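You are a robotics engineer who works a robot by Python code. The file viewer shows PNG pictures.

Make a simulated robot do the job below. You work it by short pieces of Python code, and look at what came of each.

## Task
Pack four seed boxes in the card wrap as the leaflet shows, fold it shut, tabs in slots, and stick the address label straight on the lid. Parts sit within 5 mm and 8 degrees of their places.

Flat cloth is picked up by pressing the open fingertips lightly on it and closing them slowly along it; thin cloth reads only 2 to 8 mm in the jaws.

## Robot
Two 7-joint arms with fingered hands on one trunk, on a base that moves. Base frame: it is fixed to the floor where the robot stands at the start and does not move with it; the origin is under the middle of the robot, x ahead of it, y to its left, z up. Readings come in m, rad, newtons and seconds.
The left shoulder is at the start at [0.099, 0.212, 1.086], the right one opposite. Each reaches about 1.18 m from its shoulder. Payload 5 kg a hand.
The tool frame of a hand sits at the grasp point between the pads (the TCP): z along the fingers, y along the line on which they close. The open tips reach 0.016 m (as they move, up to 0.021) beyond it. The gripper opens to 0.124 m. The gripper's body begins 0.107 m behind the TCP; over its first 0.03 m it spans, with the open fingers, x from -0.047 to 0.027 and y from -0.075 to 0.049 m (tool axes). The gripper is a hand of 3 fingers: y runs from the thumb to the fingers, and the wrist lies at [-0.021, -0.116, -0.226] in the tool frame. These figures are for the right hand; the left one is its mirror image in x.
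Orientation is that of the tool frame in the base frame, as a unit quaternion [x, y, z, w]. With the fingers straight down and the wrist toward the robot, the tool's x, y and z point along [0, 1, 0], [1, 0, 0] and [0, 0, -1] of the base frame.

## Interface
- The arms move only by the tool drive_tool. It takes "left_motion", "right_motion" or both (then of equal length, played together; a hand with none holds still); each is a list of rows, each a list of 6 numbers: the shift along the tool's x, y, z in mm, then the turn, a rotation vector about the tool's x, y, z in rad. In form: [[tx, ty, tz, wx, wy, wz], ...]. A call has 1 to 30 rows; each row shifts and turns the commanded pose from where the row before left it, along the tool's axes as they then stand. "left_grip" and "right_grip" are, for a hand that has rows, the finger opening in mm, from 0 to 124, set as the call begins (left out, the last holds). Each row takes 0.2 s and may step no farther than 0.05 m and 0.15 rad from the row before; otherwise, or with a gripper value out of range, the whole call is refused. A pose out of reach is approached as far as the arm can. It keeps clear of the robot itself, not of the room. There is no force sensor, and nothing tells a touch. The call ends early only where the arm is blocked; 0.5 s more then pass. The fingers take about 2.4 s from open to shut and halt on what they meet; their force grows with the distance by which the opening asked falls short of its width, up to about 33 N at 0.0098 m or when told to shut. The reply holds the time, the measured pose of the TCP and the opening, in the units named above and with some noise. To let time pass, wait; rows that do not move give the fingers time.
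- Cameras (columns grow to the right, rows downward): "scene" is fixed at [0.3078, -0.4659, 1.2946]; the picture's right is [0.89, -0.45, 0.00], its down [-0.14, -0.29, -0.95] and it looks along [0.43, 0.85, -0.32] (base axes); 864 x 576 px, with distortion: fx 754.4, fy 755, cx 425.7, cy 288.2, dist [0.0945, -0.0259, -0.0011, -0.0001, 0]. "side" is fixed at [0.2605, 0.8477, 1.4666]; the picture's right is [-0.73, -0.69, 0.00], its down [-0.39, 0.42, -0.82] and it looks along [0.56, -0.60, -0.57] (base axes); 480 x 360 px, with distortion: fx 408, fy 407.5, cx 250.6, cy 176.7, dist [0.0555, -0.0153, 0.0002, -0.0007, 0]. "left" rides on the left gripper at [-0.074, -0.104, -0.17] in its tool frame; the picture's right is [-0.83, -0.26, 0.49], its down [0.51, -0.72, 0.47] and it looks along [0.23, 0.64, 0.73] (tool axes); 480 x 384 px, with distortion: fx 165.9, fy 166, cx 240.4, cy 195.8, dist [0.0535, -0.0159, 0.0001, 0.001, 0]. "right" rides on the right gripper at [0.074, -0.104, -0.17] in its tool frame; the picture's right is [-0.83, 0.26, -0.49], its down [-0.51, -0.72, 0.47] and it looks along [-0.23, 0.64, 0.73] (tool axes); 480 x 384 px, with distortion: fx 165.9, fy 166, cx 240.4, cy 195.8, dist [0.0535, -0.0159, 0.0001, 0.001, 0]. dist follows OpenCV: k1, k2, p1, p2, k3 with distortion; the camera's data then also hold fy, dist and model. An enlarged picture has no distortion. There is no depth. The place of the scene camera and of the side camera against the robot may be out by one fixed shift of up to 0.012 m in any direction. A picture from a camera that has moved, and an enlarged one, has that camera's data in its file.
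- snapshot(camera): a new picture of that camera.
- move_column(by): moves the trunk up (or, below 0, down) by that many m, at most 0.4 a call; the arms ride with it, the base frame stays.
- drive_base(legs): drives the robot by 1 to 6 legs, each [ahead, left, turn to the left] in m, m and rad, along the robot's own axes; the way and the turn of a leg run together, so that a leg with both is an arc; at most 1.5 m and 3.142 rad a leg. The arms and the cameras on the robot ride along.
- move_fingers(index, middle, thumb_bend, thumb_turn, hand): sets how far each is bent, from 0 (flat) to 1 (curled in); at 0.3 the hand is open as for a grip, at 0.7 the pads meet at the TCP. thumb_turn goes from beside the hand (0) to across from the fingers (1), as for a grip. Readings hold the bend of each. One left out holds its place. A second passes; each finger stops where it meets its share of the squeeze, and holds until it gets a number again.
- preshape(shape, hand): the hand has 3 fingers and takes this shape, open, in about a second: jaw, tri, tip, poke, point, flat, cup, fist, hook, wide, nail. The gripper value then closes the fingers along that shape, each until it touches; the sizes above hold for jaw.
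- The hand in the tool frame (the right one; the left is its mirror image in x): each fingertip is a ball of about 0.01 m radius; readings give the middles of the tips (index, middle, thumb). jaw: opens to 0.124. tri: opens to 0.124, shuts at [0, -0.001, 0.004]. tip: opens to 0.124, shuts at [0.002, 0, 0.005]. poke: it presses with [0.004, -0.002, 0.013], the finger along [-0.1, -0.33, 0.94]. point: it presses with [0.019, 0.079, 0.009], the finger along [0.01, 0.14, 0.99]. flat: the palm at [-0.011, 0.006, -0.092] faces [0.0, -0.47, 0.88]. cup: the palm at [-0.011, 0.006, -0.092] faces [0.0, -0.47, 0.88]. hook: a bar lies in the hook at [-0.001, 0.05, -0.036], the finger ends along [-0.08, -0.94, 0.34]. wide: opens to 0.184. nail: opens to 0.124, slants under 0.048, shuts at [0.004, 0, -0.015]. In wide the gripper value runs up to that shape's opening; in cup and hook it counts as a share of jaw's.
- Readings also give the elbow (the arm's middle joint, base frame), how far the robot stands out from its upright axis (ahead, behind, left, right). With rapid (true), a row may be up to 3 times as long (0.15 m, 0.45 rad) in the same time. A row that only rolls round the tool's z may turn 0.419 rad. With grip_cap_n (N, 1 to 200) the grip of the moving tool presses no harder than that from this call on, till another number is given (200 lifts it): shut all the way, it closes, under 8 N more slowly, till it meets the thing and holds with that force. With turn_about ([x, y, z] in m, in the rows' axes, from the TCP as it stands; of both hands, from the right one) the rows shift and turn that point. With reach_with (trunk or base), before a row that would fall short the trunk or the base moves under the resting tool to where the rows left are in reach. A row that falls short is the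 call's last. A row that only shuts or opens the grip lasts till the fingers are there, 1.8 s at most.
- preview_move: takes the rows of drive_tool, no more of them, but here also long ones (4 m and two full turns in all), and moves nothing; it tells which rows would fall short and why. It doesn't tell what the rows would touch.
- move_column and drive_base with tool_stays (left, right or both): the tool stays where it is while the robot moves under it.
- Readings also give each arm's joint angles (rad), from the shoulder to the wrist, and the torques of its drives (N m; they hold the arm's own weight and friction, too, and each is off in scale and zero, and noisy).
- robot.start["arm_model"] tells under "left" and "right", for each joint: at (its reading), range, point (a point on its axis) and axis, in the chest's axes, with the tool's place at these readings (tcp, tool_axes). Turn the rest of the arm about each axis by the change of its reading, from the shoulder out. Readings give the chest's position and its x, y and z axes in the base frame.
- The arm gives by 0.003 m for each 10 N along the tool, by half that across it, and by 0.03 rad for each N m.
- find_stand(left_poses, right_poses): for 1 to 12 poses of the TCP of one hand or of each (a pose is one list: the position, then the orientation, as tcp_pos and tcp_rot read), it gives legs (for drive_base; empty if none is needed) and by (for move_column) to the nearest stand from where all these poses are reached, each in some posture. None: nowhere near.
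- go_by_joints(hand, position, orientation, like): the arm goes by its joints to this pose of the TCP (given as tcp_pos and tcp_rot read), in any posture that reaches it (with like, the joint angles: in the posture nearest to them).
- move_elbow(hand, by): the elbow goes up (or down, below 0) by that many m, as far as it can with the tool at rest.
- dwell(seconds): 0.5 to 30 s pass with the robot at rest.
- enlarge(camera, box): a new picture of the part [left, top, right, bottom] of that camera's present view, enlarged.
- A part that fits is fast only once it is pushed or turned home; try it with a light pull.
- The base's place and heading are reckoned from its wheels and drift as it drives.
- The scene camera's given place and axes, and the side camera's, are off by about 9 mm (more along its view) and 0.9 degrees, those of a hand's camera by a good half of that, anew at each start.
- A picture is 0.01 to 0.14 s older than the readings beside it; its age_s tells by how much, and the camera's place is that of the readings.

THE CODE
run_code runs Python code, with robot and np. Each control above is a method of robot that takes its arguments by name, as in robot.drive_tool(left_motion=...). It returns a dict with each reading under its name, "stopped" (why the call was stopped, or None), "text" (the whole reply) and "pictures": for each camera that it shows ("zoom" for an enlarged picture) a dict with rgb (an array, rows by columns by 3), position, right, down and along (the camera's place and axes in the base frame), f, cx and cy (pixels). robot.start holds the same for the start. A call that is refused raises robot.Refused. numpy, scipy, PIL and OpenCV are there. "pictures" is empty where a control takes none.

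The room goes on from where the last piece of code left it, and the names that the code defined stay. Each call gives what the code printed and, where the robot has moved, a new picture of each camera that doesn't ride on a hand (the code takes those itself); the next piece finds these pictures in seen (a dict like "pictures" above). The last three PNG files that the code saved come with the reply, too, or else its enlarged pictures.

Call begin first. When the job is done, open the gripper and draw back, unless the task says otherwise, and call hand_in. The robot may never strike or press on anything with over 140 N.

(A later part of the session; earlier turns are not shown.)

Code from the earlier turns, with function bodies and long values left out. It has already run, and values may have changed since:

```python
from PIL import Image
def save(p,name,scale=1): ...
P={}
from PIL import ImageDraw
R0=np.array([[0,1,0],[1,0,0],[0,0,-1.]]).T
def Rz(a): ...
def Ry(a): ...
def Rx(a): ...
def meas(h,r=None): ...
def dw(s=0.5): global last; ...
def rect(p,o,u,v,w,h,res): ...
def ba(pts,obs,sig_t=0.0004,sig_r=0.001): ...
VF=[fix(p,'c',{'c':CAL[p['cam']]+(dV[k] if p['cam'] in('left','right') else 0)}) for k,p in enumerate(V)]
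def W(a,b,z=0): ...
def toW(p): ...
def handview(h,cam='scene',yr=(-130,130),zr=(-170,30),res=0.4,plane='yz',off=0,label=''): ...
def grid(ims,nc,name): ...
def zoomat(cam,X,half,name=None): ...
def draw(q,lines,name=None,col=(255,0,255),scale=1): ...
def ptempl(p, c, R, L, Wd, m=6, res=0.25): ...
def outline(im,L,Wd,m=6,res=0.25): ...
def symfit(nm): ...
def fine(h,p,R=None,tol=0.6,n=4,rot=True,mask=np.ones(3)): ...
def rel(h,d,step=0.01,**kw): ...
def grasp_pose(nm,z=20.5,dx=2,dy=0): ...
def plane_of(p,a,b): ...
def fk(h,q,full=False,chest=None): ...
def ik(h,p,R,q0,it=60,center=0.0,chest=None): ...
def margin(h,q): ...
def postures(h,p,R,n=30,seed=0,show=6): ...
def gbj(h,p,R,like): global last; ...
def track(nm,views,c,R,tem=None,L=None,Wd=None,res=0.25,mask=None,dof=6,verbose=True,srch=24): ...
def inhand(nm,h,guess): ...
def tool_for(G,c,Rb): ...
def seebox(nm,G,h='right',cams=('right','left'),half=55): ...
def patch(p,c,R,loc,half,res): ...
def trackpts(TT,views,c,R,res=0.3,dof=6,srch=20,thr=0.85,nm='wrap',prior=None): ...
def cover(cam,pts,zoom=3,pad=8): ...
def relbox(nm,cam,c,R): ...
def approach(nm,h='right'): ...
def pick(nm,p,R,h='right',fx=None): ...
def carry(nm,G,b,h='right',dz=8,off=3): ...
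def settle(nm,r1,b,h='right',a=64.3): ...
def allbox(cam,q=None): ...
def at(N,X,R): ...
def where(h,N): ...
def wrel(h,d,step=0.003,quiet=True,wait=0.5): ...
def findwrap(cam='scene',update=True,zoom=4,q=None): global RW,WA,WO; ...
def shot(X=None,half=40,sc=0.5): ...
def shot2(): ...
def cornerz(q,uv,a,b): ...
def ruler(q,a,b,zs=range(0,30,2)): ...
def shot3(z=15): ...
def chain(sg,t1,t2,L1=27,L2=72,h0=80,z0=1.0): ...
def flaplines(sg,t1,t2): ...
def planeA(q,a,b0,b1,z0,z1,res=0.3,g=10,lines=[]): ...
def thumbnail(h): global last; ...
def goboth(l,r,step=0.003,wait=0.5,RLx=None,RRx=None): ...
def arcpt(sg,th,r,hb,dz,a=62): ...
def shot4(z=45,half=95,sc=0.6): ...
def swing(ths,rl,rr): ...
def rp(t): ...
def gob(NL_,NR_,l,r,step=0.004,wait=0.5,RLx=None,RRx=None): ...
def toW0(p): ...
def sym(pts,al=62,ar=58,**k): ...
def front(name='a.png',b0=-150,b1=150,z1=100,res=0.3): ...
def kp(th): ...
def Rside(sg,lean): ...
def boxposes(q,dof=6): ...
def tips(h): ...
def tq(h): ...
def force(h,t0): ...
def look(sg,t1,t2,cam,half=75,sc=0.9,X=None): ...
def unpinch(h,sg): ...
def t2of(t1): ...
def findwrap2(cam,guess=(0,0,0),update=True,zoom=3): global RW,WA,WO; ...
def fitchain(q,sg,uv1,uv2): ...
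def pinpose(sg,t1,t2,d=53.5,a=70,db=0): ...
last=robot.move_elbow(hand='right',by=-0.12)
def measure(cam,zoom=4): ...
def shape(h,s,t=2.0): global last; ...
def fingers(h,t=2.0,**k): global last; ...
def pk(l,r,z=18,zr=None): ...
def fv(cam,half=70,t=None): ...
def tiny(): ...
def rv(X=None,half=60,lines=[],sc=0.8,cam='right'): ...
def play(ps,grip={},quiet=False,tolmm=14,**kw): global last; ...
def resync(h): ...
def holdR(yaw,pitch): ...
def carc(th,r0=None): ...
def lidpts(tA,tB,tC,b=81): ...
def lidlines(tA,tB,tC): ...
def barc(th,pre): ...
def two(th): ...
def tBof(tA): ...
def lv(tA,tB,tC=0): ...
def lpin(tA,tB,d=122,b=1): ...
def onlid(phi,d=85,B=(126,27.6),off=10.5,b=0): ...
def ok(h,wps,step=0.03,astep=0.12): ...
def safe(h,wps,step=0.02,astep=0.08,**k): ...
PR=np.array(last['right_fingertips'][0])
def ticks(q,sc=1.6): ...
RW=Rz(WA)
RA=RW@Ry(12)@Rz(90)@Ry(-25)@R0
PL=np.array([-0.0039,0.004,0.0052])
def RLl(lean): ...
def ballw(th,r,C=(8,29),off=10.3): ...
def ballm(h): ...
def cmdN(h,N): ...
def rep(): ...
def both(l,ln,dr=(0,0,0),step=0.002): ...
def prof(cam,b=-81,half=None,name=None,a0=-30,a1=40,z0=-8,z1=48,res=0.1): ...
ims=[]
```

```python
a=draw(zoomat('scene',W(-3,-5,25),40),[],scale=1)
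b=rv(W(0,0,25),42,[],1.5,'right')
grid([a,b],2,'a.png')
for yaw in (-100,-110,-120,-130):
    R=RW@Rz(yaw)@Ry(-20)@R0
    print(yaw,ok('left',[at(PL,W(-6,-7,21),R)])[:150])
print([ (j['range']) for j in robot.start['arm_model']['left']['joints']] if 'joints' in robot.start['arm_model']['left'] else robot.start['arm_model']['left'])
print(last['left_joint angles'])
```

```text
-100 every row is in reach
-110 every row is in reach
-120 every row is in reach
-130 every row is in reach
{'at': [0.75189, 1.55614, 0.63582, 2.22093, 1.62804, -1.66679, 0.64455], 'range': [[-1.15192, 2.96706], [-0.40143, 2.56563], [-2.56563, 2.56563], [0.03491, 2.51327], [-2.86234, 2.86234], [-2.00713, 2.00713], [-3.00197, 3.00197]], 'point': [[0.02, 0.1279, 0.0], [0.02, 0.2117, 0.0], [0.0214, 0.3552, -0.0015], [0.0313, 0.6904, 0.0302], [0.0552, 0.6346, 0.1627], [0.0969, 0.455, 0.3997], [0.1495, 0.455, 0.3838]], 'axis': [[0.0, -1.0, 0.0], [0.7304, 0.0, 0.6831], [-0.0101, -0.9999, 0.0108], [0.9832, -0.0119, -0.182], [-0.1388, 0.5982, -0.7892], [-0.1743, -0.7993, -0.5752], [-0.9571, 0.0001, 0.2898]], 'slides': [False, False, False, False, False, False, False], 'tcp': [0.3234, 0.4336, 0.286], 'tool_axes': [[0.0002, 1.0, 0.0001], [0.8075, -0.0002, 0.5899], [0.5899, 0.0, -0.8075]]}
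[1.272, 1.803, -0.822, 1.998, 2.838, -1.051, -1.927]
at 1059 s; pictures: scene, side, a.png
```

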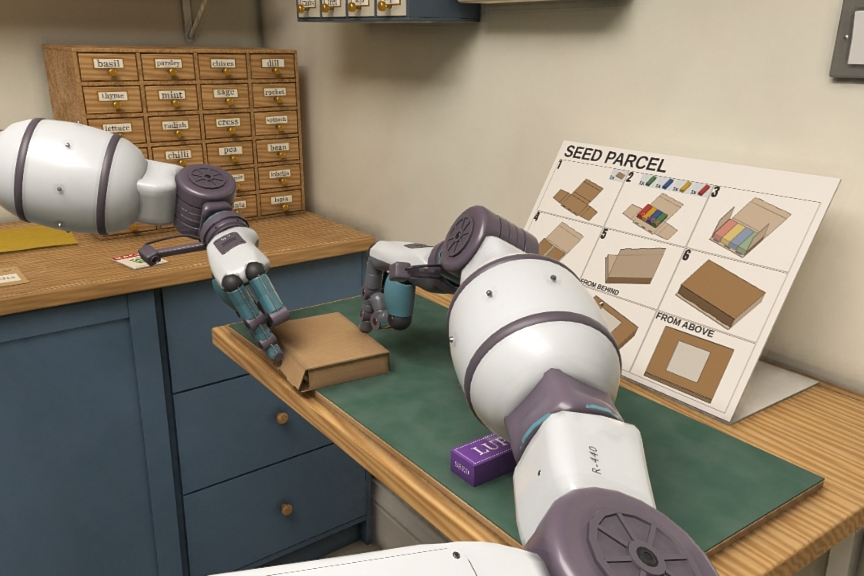

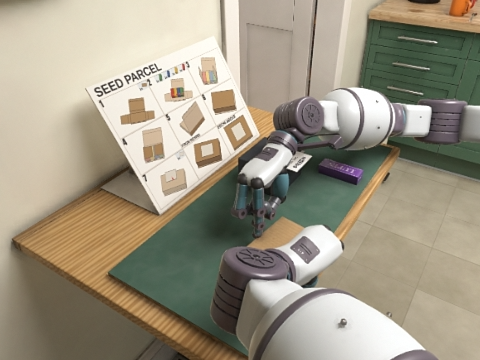

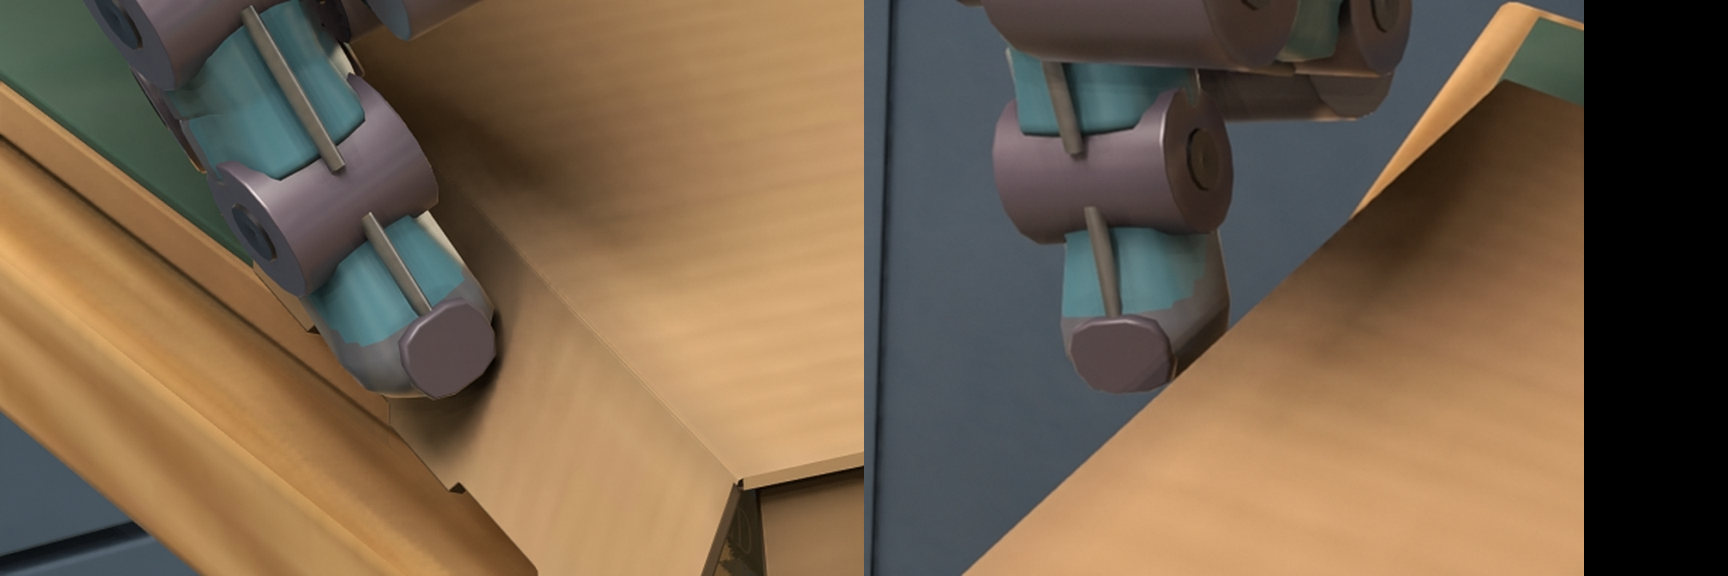

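```python
ims=[]
both((-8.0,14.5),16,(0,0,0));ims.append(prof('scene'))
both((-6.8,13.5),16,(0,0,0));ims.append(prof('scene'))
grid(ims,2,'a.png')
```

```text
L [-10.   -6.3  15.1] cmd [-8.  -7.  14.5] F [-2.5  0.7  5.9] | R [118.7  -4.8  37.4] cmd [119.4  -4.8  28.5] F [ 3.9 -2.8 17.5] [5.0, 1.1, 3.5]
L [-9.5 -5.4 15. ] cmd [-6.8 -7.  13.5] F [-6.6  1.8  7.2] | R [120.2  -4.9  37.6] cmd [119.4  -4.8  28.5] F [ 4.1 -3.9 16.3] [4.4, 2.7, 4.3]
at 1062 s; pictures: scene, side, a.png
```

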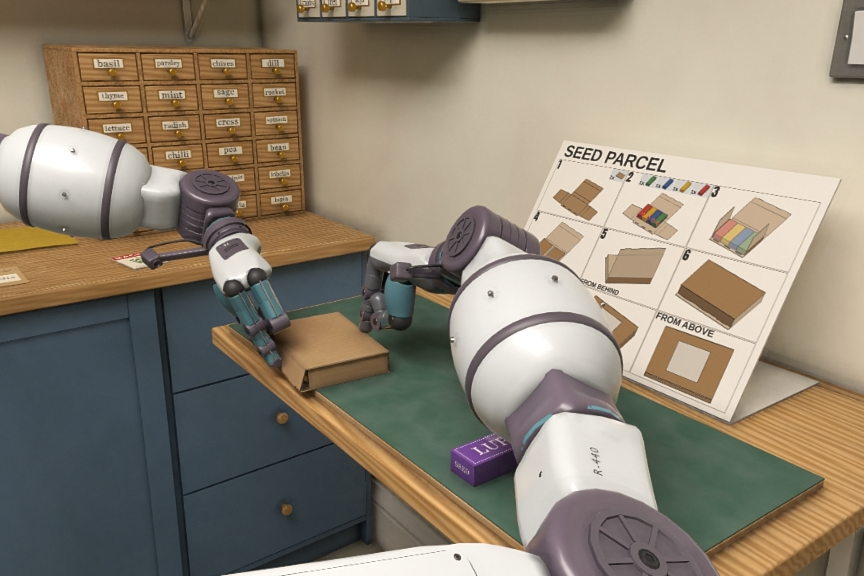

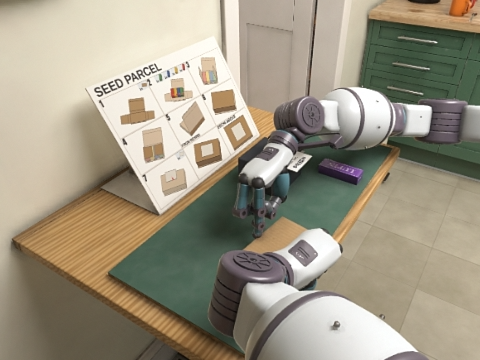

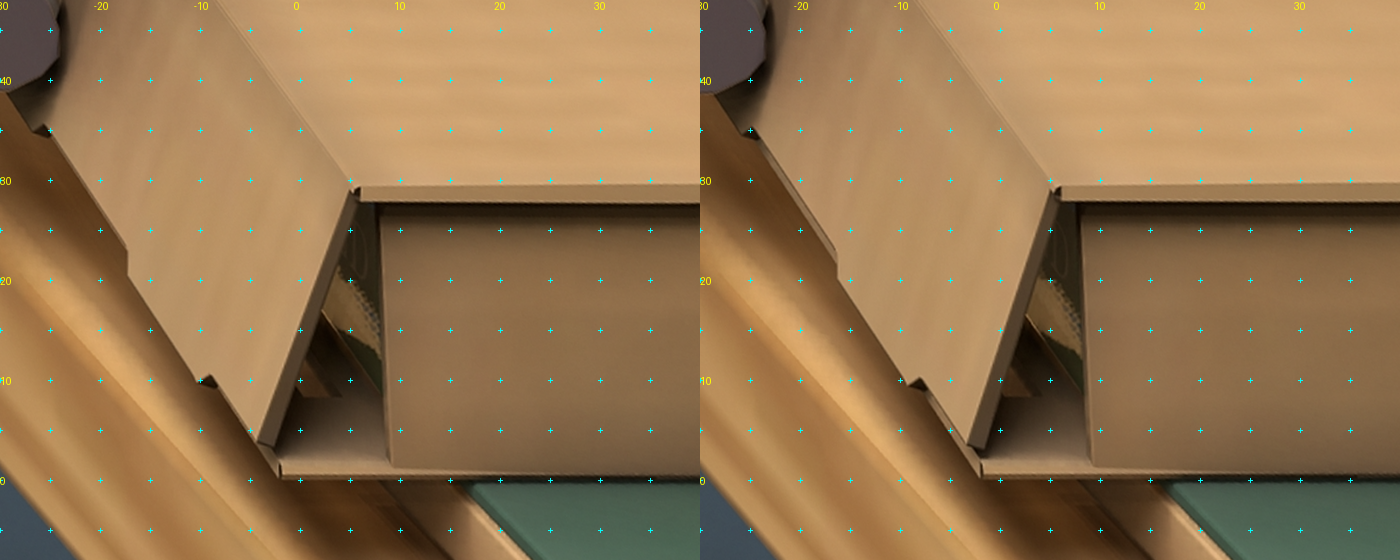

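```python
ims=[]
play({'left':[at(PL,W(-6.4,-7,18),RLl(17)),at(PL,W(-2.5,-7,20.5),RLl(18))]},quiet=True)
ims.append(prof('scene'));dw(0.5);rep();ims.append(prof('scene'))
grid(ims,2,'a.png')
```

```text
L [-5.3 -3.3 19.4] cmd [-2.5 -7.  20.5] F [-5.9  2.3  3.3] | R [121.7  -2.2  37. ] cmd [119.4  -4.8  28.5] F [ 5.5 -4.9 16.9] [3.5, 4.0, 5.8]
at 1064 s; pictures: scene, side, a.png
```

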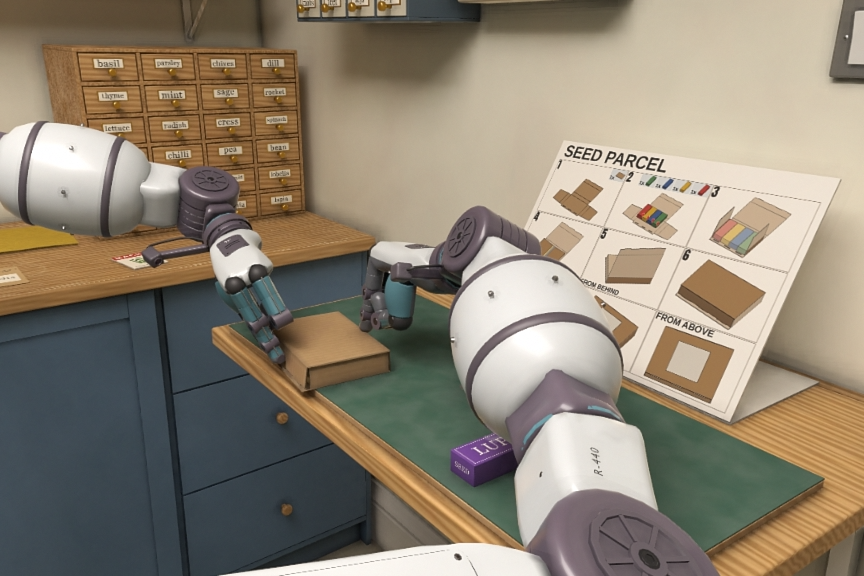

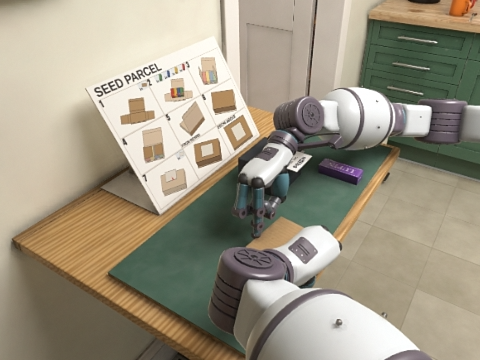

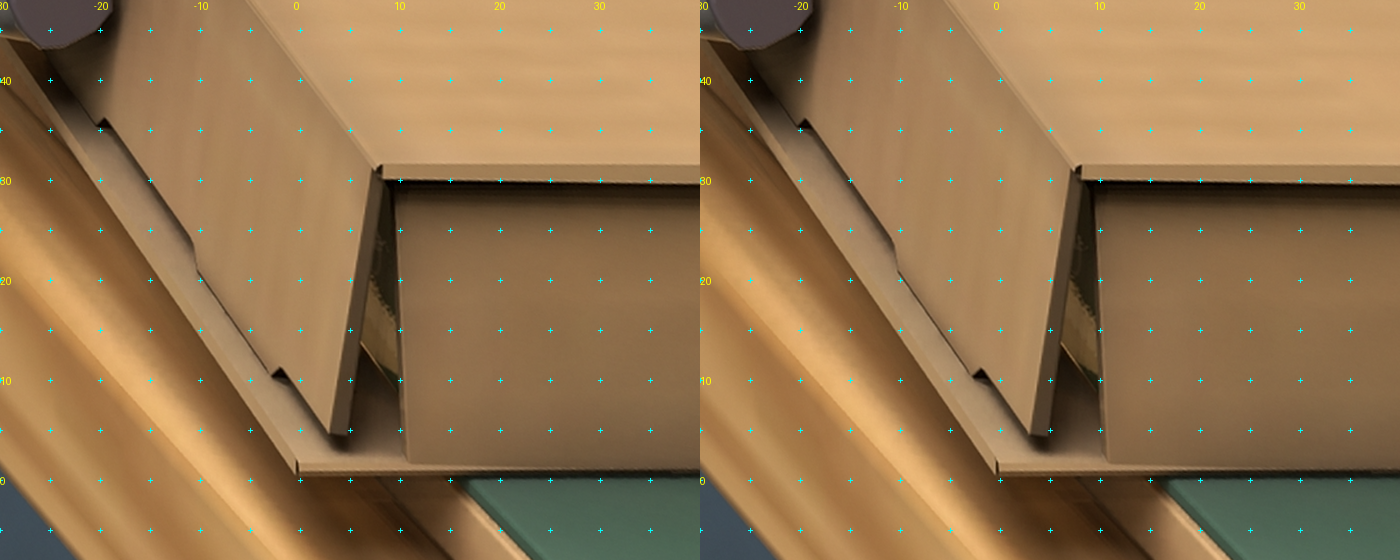

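```python
ims=[]
both((-0.8,19),19,(-0.4,0,0));ims.append(prof('scene'))
both((0.6,17.5),20,(-0.3,0,0));ims.append(prof('scene'))
grid(ims,2,'a.png')
```

```text
L [-4.  -6.2 17.6] cmd [-0.8 -7.  19. ] F [-8.5  3.   7.2] | R [121.3  -2.2  37. ] cmd [119.   -4.8  28.5] F [ 4.7 -5.  15.7] [3.5, 4.0, 5.8]
L [-1.9 -7.1 16.3] cmd [ 0.6 -7.  17.5] F [-6.2  1.9  5.5] | R [121.3  -1.9  37.1] cmd [118.7  -4.8  28.5] F [ 4.2 -5.1 15.9] [3.5, 4.0, 5.8]
at 1066 s; pictures: scene, side, a.png
```

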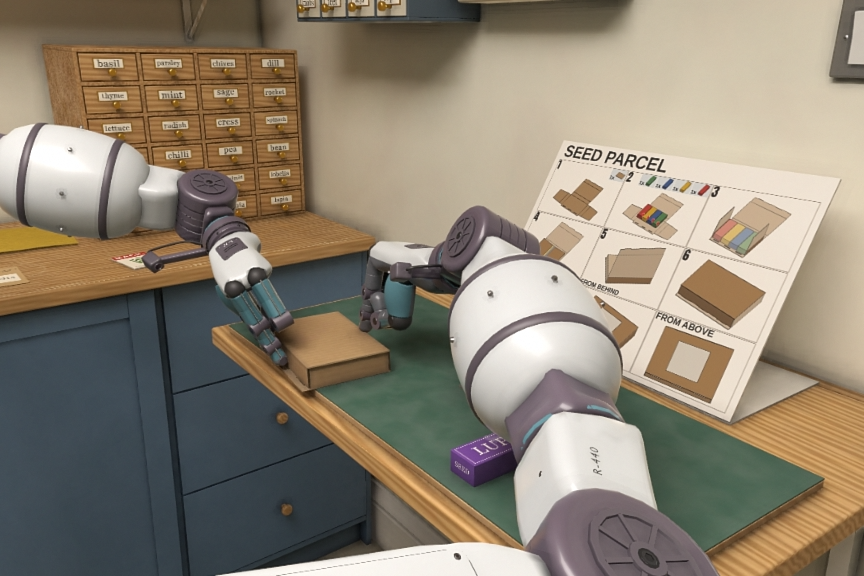

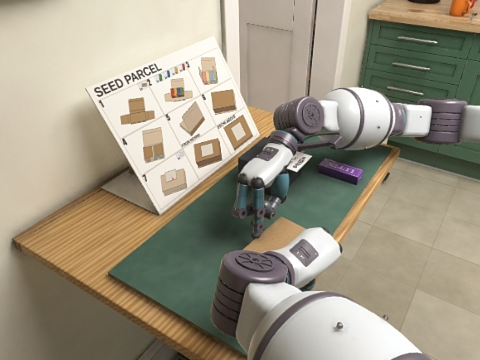

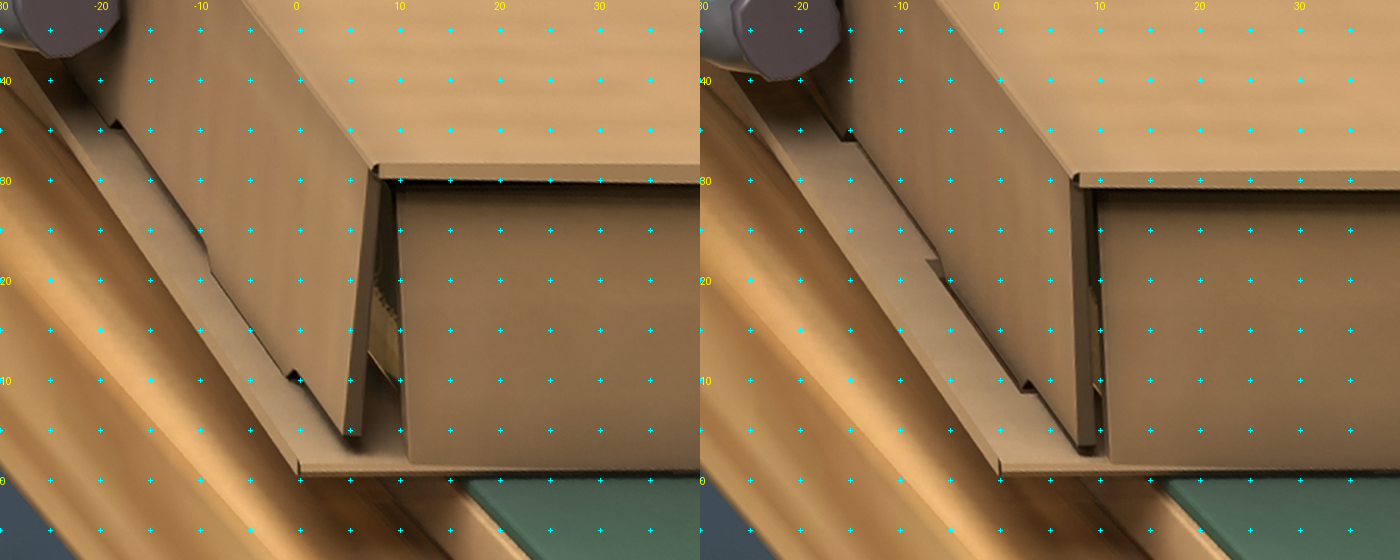

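```python
ims=[]
both((0.4,13.8),20,(0,0,0),step=0.004);ims.append(prof('scene'))
ims.append(draw(zoomat('scene',W(5,-20,10),55),[],scale=0.9))
ims.append(rv(W(8,50,5),42,[],1.4,'left'))
grid(ims,3,'a.png')
```

```text
L [-2.  -6.1 13.8] cmd [ 0.4 -7.  13.8] F [-6.6  2.   6.4] | R [121.4  -1.7  37.1] cmd [118.7  -4.8  28.5] F [ 4.3 -4.3 16.4] [3.5, 4.0, 5.8]
at 1068 s; pictures: scene, side
```

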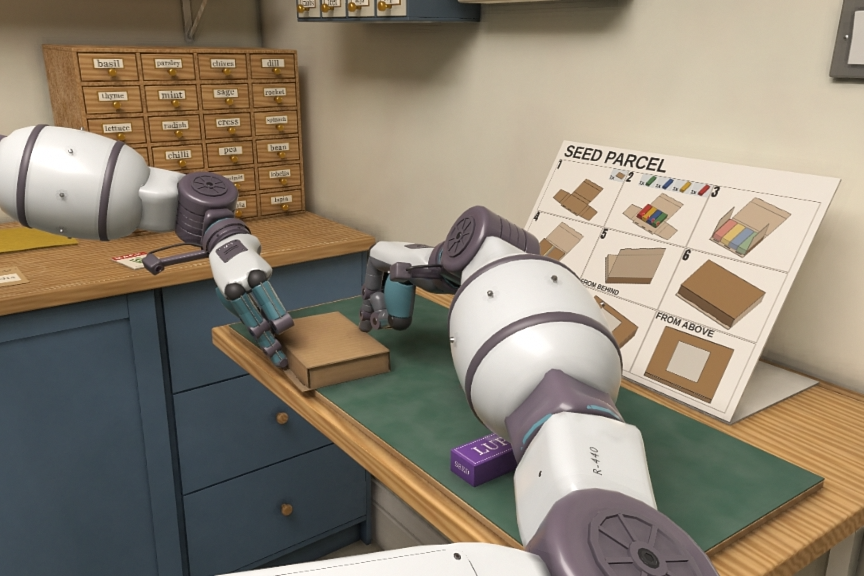

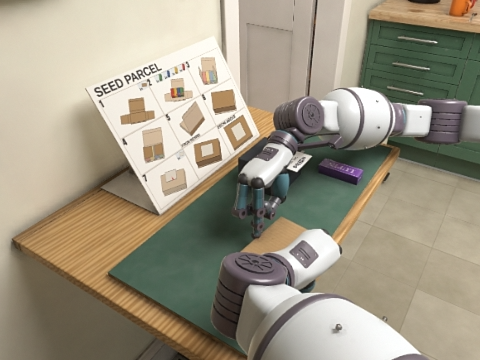

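```python
ims[0].save('a.png');ims[1].save('b.png');ims[2].save('c.png');print([i.size for i in ims])
```

```text
[(700, 560), (777, 518), (672, 537)]
at 1068 s; pictures: a.png, b.png, c.png
```

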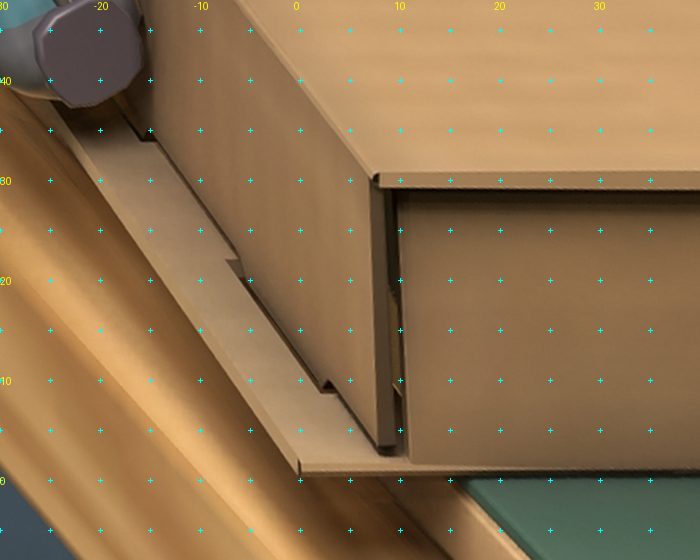

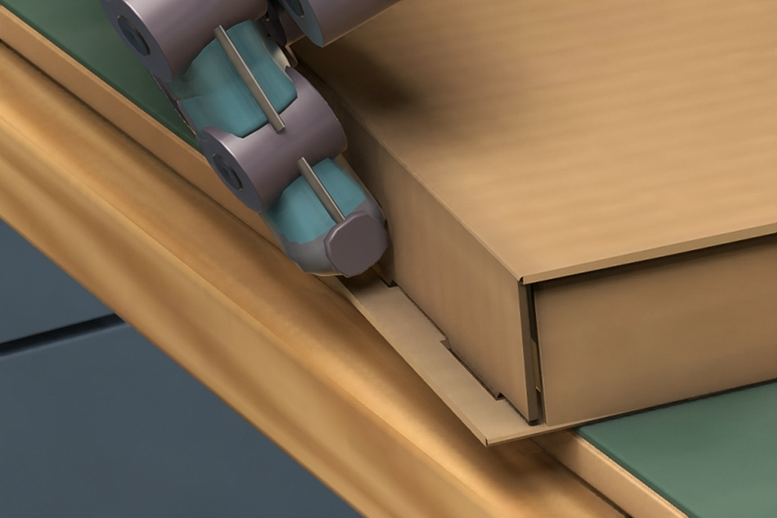

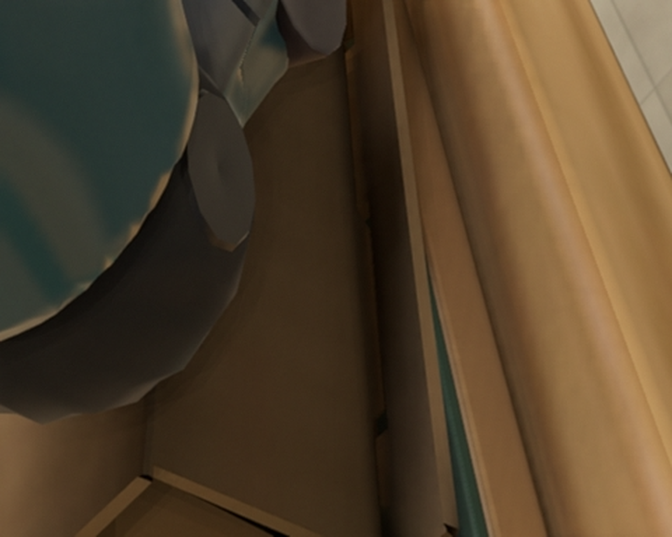

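```python
ims=[]
both((-2,14),20,(0.5,0,0),step=0.001);ims.append(prof('scene'))
both((-6,14.5),20,(0.5,0,0),step=0.001);dw(2);ims.append(prof('scene'))
grid(ims,2,'a.png')
```

```text
L [-2.8 -4.7 13.7] cmd [-2. -7. 14.] F [-3.6  1.   5.1] | R [120.6  -1.7  37.5] cmd [119.2  -4.8  28.5] F [ 3.6 -4.5 16.1] [3.5, 4.0, 5.8]
L [-6.6 -2.4 14.1] cmd [-6.  -7.  14.5] F [-1.7  1.7  5.1] | R [120.7  -1.3  37.2] cmd [119.7  -4.8  28.5] F [ 1.7 -3.7 17.4] [3.5, 4.0, 5.8]
at 1073 s; pictures: scene, side, a.png
```

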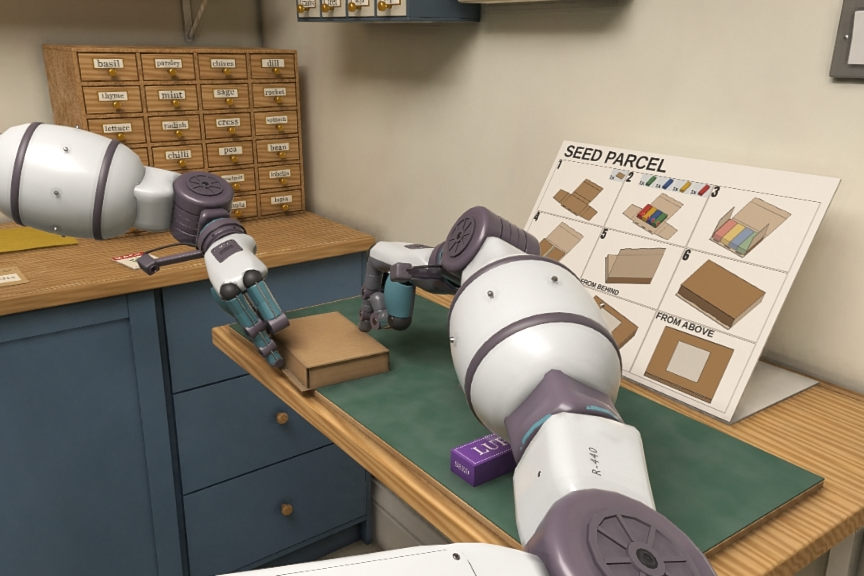

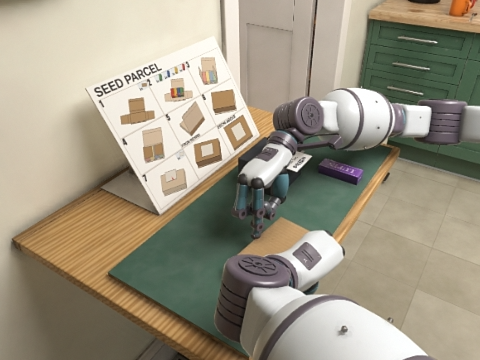

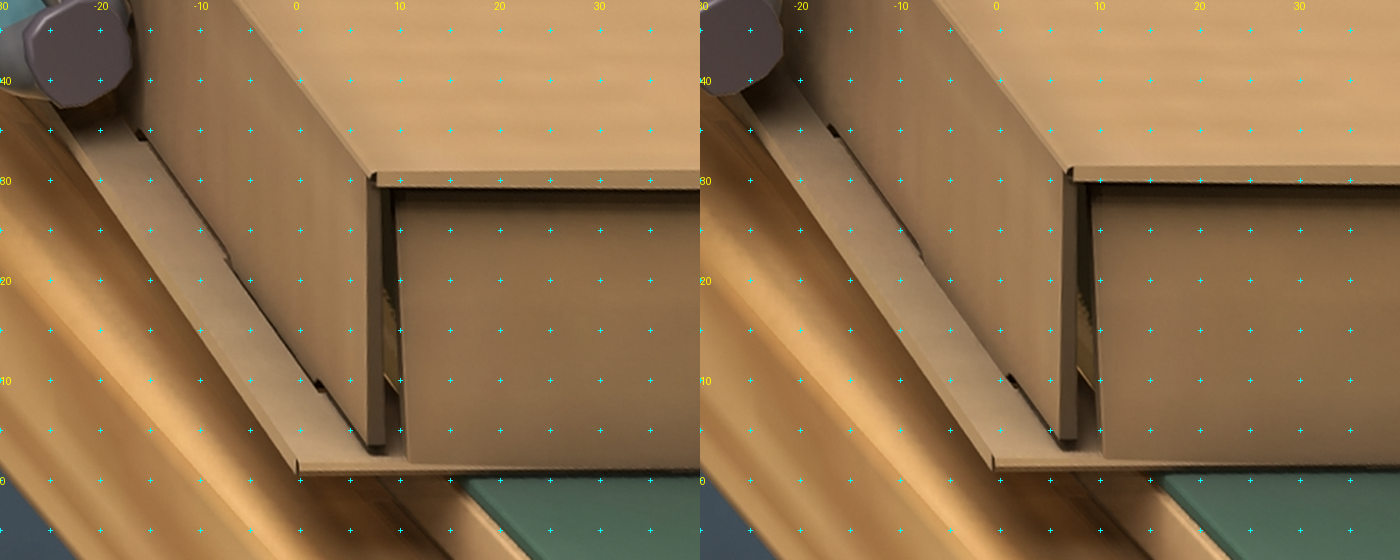

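```python
ims=[]
safe('left',[at(PL,W(-12,-7,20),RLl(18)),at(PL,W(-10,-7,48),RLl(8)),at(PL,W(14,-3,48),RLl(0))],step=0.006,astep=0.04,quiet=True);dw(0.5)
ims.append(prof('scene'))
safe('left',[at(PL,W(14,-3,44),RLl(0))],step=0.003,quiet=True);dw(0.5);t0l=tq('left').copy();rep()
for i in range(8):
    wrel('left',[0,0,-1.3]);rep()
    if force('left',t0l)[2]>11: break
ims.append(prof('scene'))
grid(ims,2,'a.png')
```

```text
L [13.6  0.3 42.6] cmd [14. -3. 44.] F [0. 0. 0.] | R [121.7  -1.7  36.2] cmd [119.7  -4.8  28.5] F [ 1.  -3.2 16.7] [3.5, 4.0, 5.8]
L [14.2 -0.3 41.7] cmd [14.  -3.  42.7] F [-0.6  0.2  0.7] | R [121.4  -1.6  36.3] cmd [119.7  -4.8  28.5] F [ 1.4 -1.9 16.6] [3.5, 4.0, 5.8]
L [13.   0.2 40.3] cmd [14.  -3.  41.4] F [-0.9  1.   1. ] | R [121.4  -1.6  36.3] cmd [119.7  -4.8  28.5] F [ 1.  -2.8 17.4] [3.5, 4.0, 5.8]
L [13.5  0.1 38.8] cmd [14.  -3.  40.1] F [ 0.7 -0.3  2.7] | R [121.3  -1.6  36.2] cmd [119.7  -4.8  28.5] F [ 0.8 -2.5 17.3] [3.5, 4.0, 5.8]
L [12.6  0.6 38.4] cmd [14.  -3.  38.8] F [-0.2 -0.1  3.9] | R [121.3  -1.5  36.2] cmd [119.7  -4.8  28.5] F [ 1.8 -1.9 16.6] [3.5, 4.0, 5.8]
L [13.8 -1.5 39.8] cmd [14.  -3.  37.5] F [-0.6  0.7  7.1] | R [121.5  -1.7  36.2] cmd [119.7  -4.8  28.5] F [ 2.6 -0.1 15.9] [3.5, 4.0, 5.8]
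L [12.9  1.4 38.7] cmd [14.  -3.  36.2] F [ 1.4 -0.7  8.5] | R [121.2  -1.6  36.2] cmd [119.7  -4.8  28.5] F [ 3.1  0.8 15.9] [3.5, 4.0, 5.8]
L [13.   1.7 38.4] cmd [14.  -3.  34.9] F [-1.1 -1.   9.8] | R [121.2  -1.7  36.3] cmd [119.7  -4.8  28.5] F [ 2.  -1.1 15.6] [3.5, 4.0, 5.8]
L [13.6  1.7 40.6] cmd [14.  -3.  33.6] F [-0.2  1.  14.1] | R [121.1  -1.9  36.2] cmd [119.7  -4.8  28.5] F [ 2.3 -1.6 15.2] [3.5, 4.0, 5.8]
at 1086 s; pictures: scene, side, a.png
```

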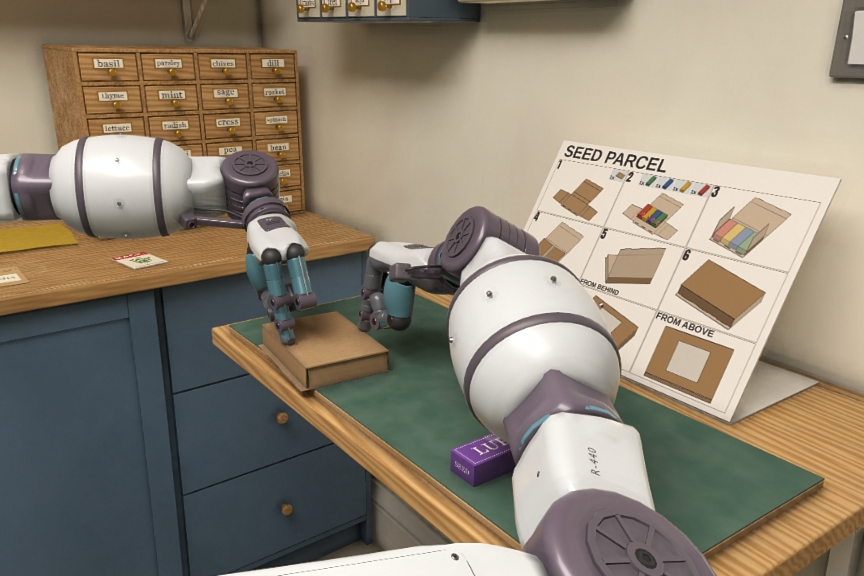

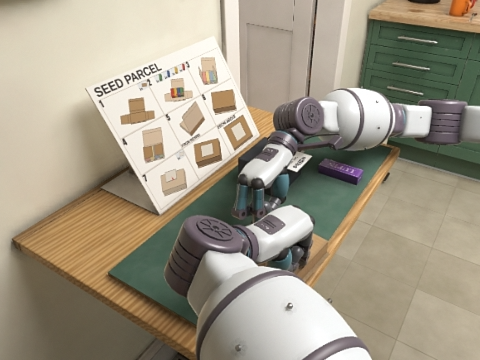

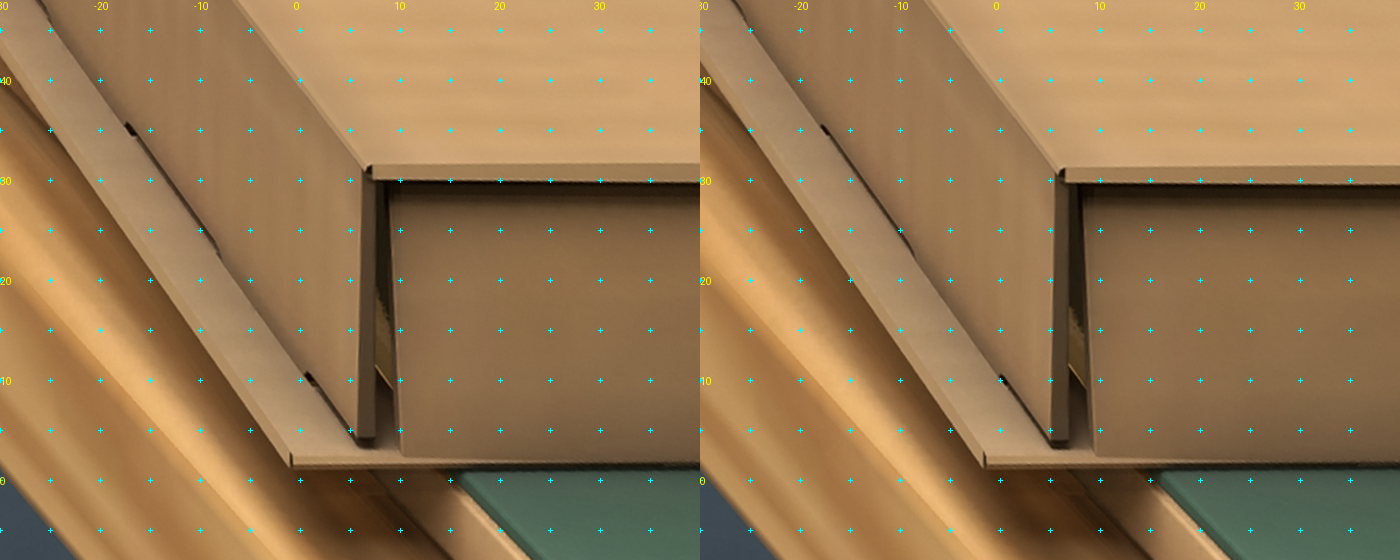

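```python
ims=[]
wrel('right',[1,1,8],step=0.002);wrel('right',[2,0,25],step=0.006)
wrel('left',[0,1,7],step=0.002);wrel('left',[0,0,25],step=0.006)
ims.append(prof('scene'))
safe('left',[at(PL,W(14,60,130),RLl(0))],step=0.02)
safe('right',[at(PR,W(100,-40,130),RA)],step=0.02)
dw(10)
ims.append(prof('scene'))
grid(ims,2,'a.png')
draw(zoomat('scene',W(50,0,20),90),[]).save('b.png')
```

```text
left t=1096.5 pos [0.5485 0.4744 1.0246] err mm [-0.  -0.1  0.4] deg [-0.2 -0.1 -0.1] w 0.0 q [ 1.28  1.61 -0.49  1.7   2.7  -1.5  -1.36]
right t=1098.7 pos [0.6433 0.3719 1.0243] err mm [2.5 1.4 1.5] deg [ 0.2  0.1 -0. ] w 0.0 q [ 2.05  0.09 -1.19  1.49  1.83 -0.91 -0.25]
at 1109 s; pictures: scene, side, a.png, b.png
```

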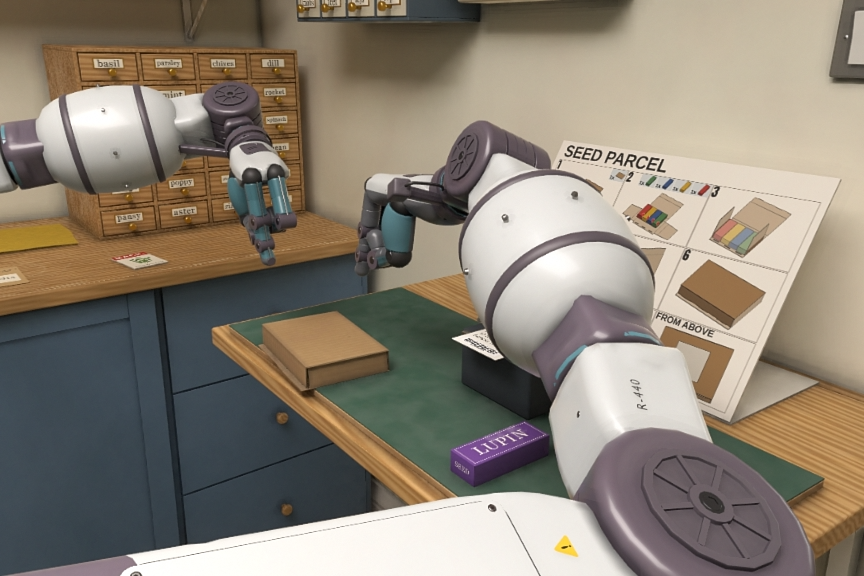

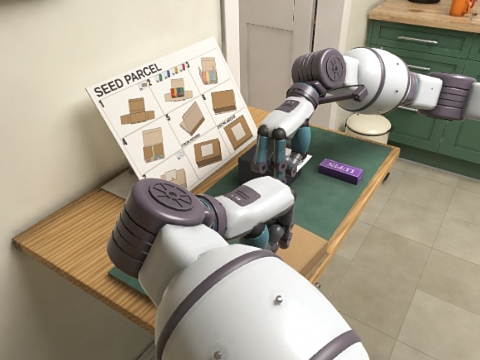

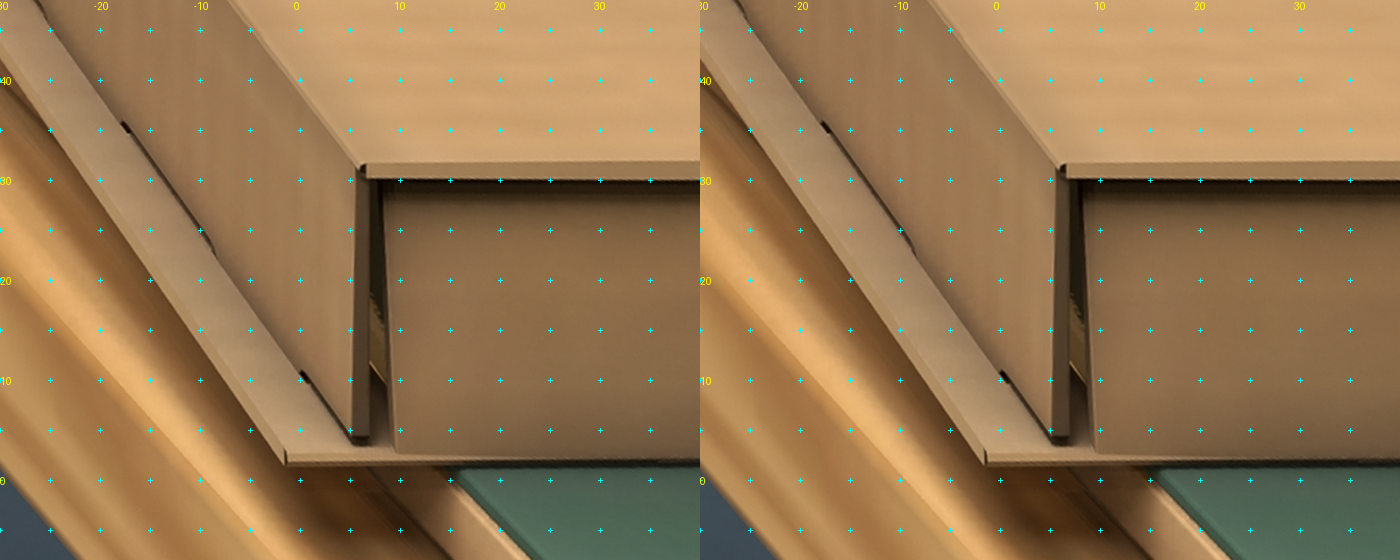

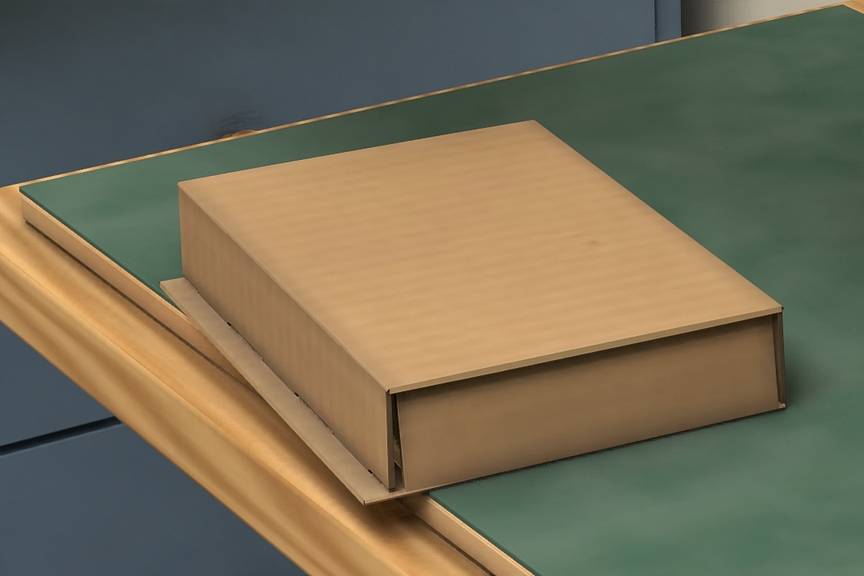

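```python
print(toW(meas('right')[0]),last['right_joint angles'],last['right_elbow'])
RU=RW@Rz(45)@R0
wps=[at(PR,W(60,-100,200),RW@Rz(65)@Ry(-10)@R0),at(PR,W(-30,-250,260),RU)]
print(ok('right',wps)[:300])
print(ok('left',[at(PL,W(0,150,230),RW@Rz(-60)@Ry(-10)@R0)])[:300])
```

```text
[106.9817 -41.7435 133.3   ] [2.046, 0.094, -1.187, 1.492, 1.831, -0.913, -0.246] [0.5708, -0.221, 1.0257]
every row is in reach
every row is in reach
at 1109 s; pictures: scene, side
```

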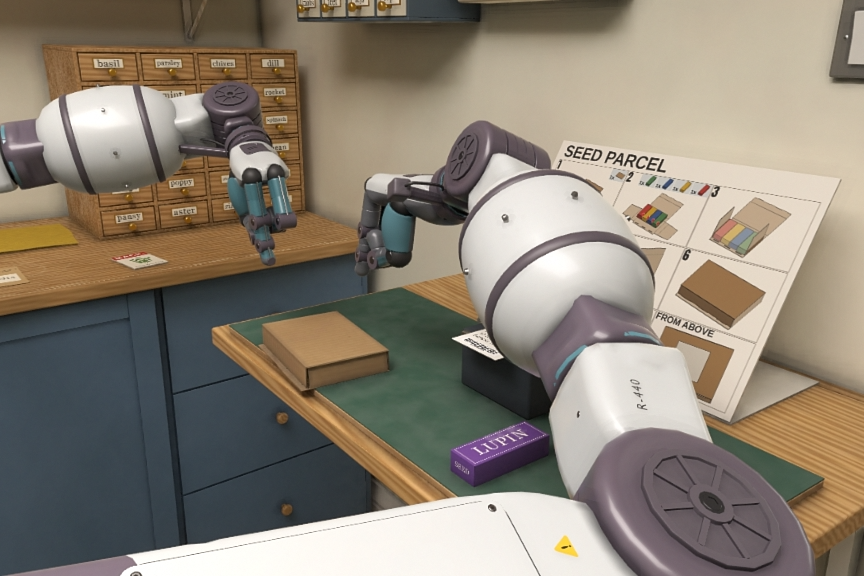

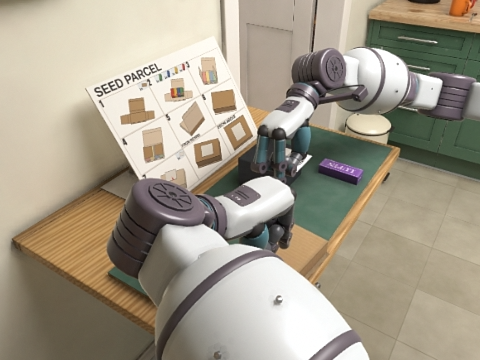

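```python
safe('left',[at(PL,W(0,150,230),RW@Rz(-60)@Ry(-10)@R0)])
safe('right',[at(PR,W(60,-100,200),RW@Rz(65)@Ry(-10)@R0),at(PR,W(60,-200,200),RW@Rz(20)@R0)])
dw(0.5)
q=robot.snapshot(camera='right')['pictures']['right'];save(q,'a.png',2)
```

```text
left t=1110.8 pos [0.5223 0.5644 1.1252] err mm [-4.5  0.6 -0.4] deg [-0.1  0.2  0.1] w 0.0 q [ 1.33  1.91 -0.45  1.72  2.56 -1.34 -1.  ]
right t=1115.0 pos [0.6068 0.2041 1.0946] err mm [ 2.  -2.8 -0.1] deg [ 0.3 -0.   0.1] w 0.0 q [ 2.6   0.26 -1.45  1.92  1.39 -1.46  1.31]
at 1115 s; pictures: scene, side, a.png
```

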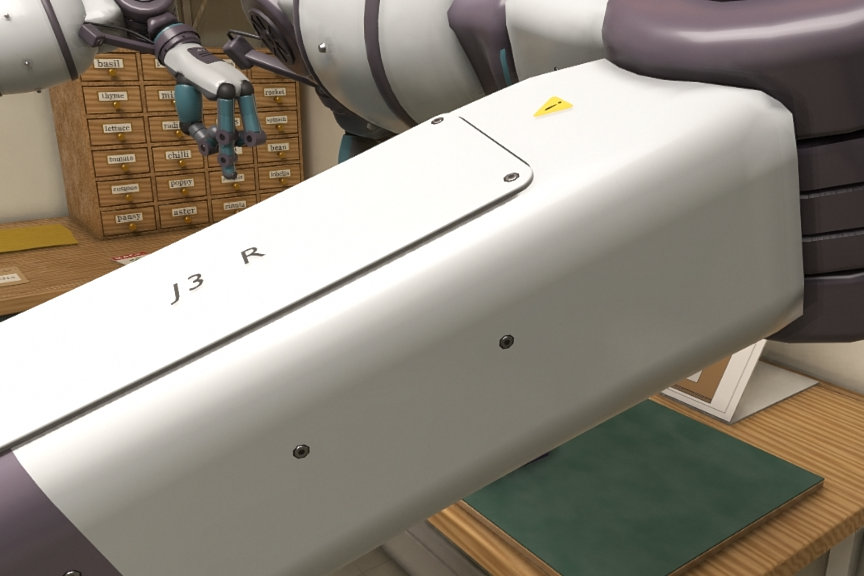

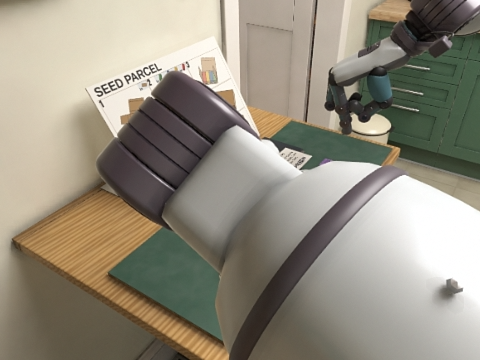

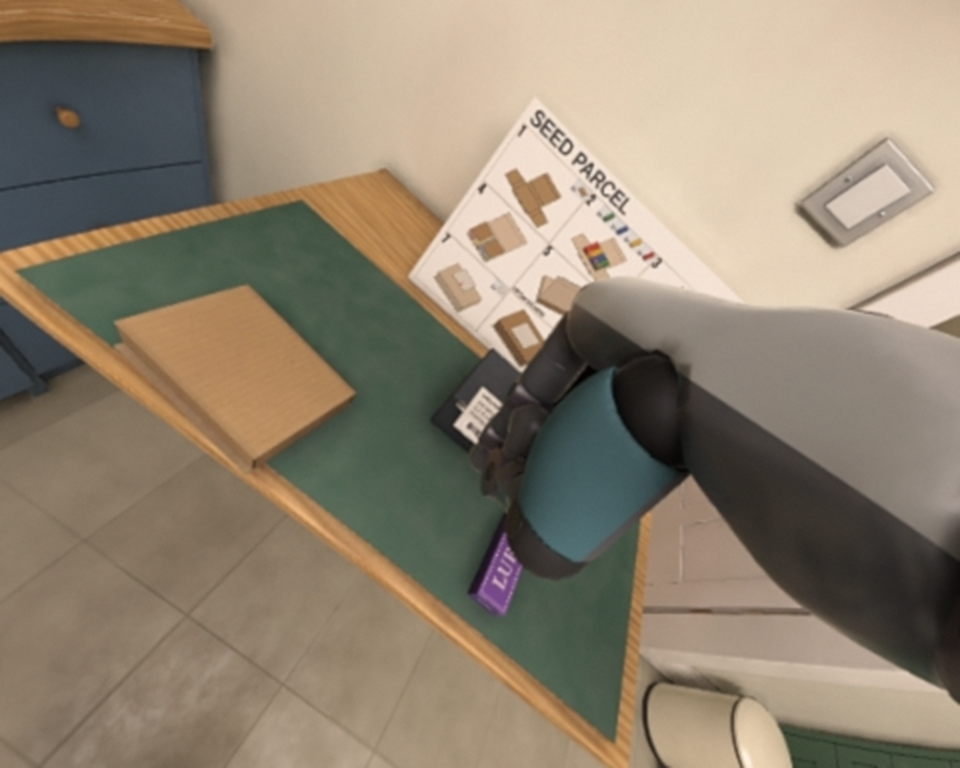

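```python
for k in ['left_tcp_pos','left_tcp_rot','right_tcp_pos','right_tcp_rot','left_joint angles','right_joint angles','chest position','robot x, y, heading']:
    print(k,robot.start[k],'| now',last[k])
save(P['scene0'],'a.png')
q=zoomat('right',W(350,-200,90),42)
draw(q,[],scale=1.8).save('b.png')
print(len(VF))
grid([draw(VF[7],[],scale=600/VF[7]['rgb'].shape[1]),draw(VF[4],[],scale=600/VF[4]['rgb'].shape[1])],2,'c.png')
```

```text
left_tcp_pos [0.5132, 0.433, 1.1386] | now [0.5225, 0.5645, 1.1247]
left_tcp_rot [0.707, 0.707, 0.0, 0.0] | now [0.955, 0.284, 0.023, 0.084]
right_tcp_pos [0.6839, -0.1096, 1.2153] | now [0.6068, 0.2042, 1.0946]
right_tcp_rot [0.707, 0.707, 0.0, 0.0] | now [0.551, 0.835, 0.002, 0.0]
left_joint angles [0.752, 1.557, 0.635, 2.22, 1.628, -1.667, 0.644] | now [1.332, 1.909, -0.454, 1.719, 2.559, -1.339, -1.0]
right_joint angles [2.346, 0.625, -0.913, 1.899, -1.873, 2.005, -2.07] | now [2.604, 0.262, -1.452, 1.92, 1.389, -1.457, 1.309]
chest position [0.0841, 0.0003, 1.0978] | now [0.0825, 0.0003, 1.0978]
robot x, y, heading [0.0009, 0.0045, -0.001] | now [0.0009, 0.0045, -0.001]
19
at 1115 s; pictures: a.png, b.png, c.png
```

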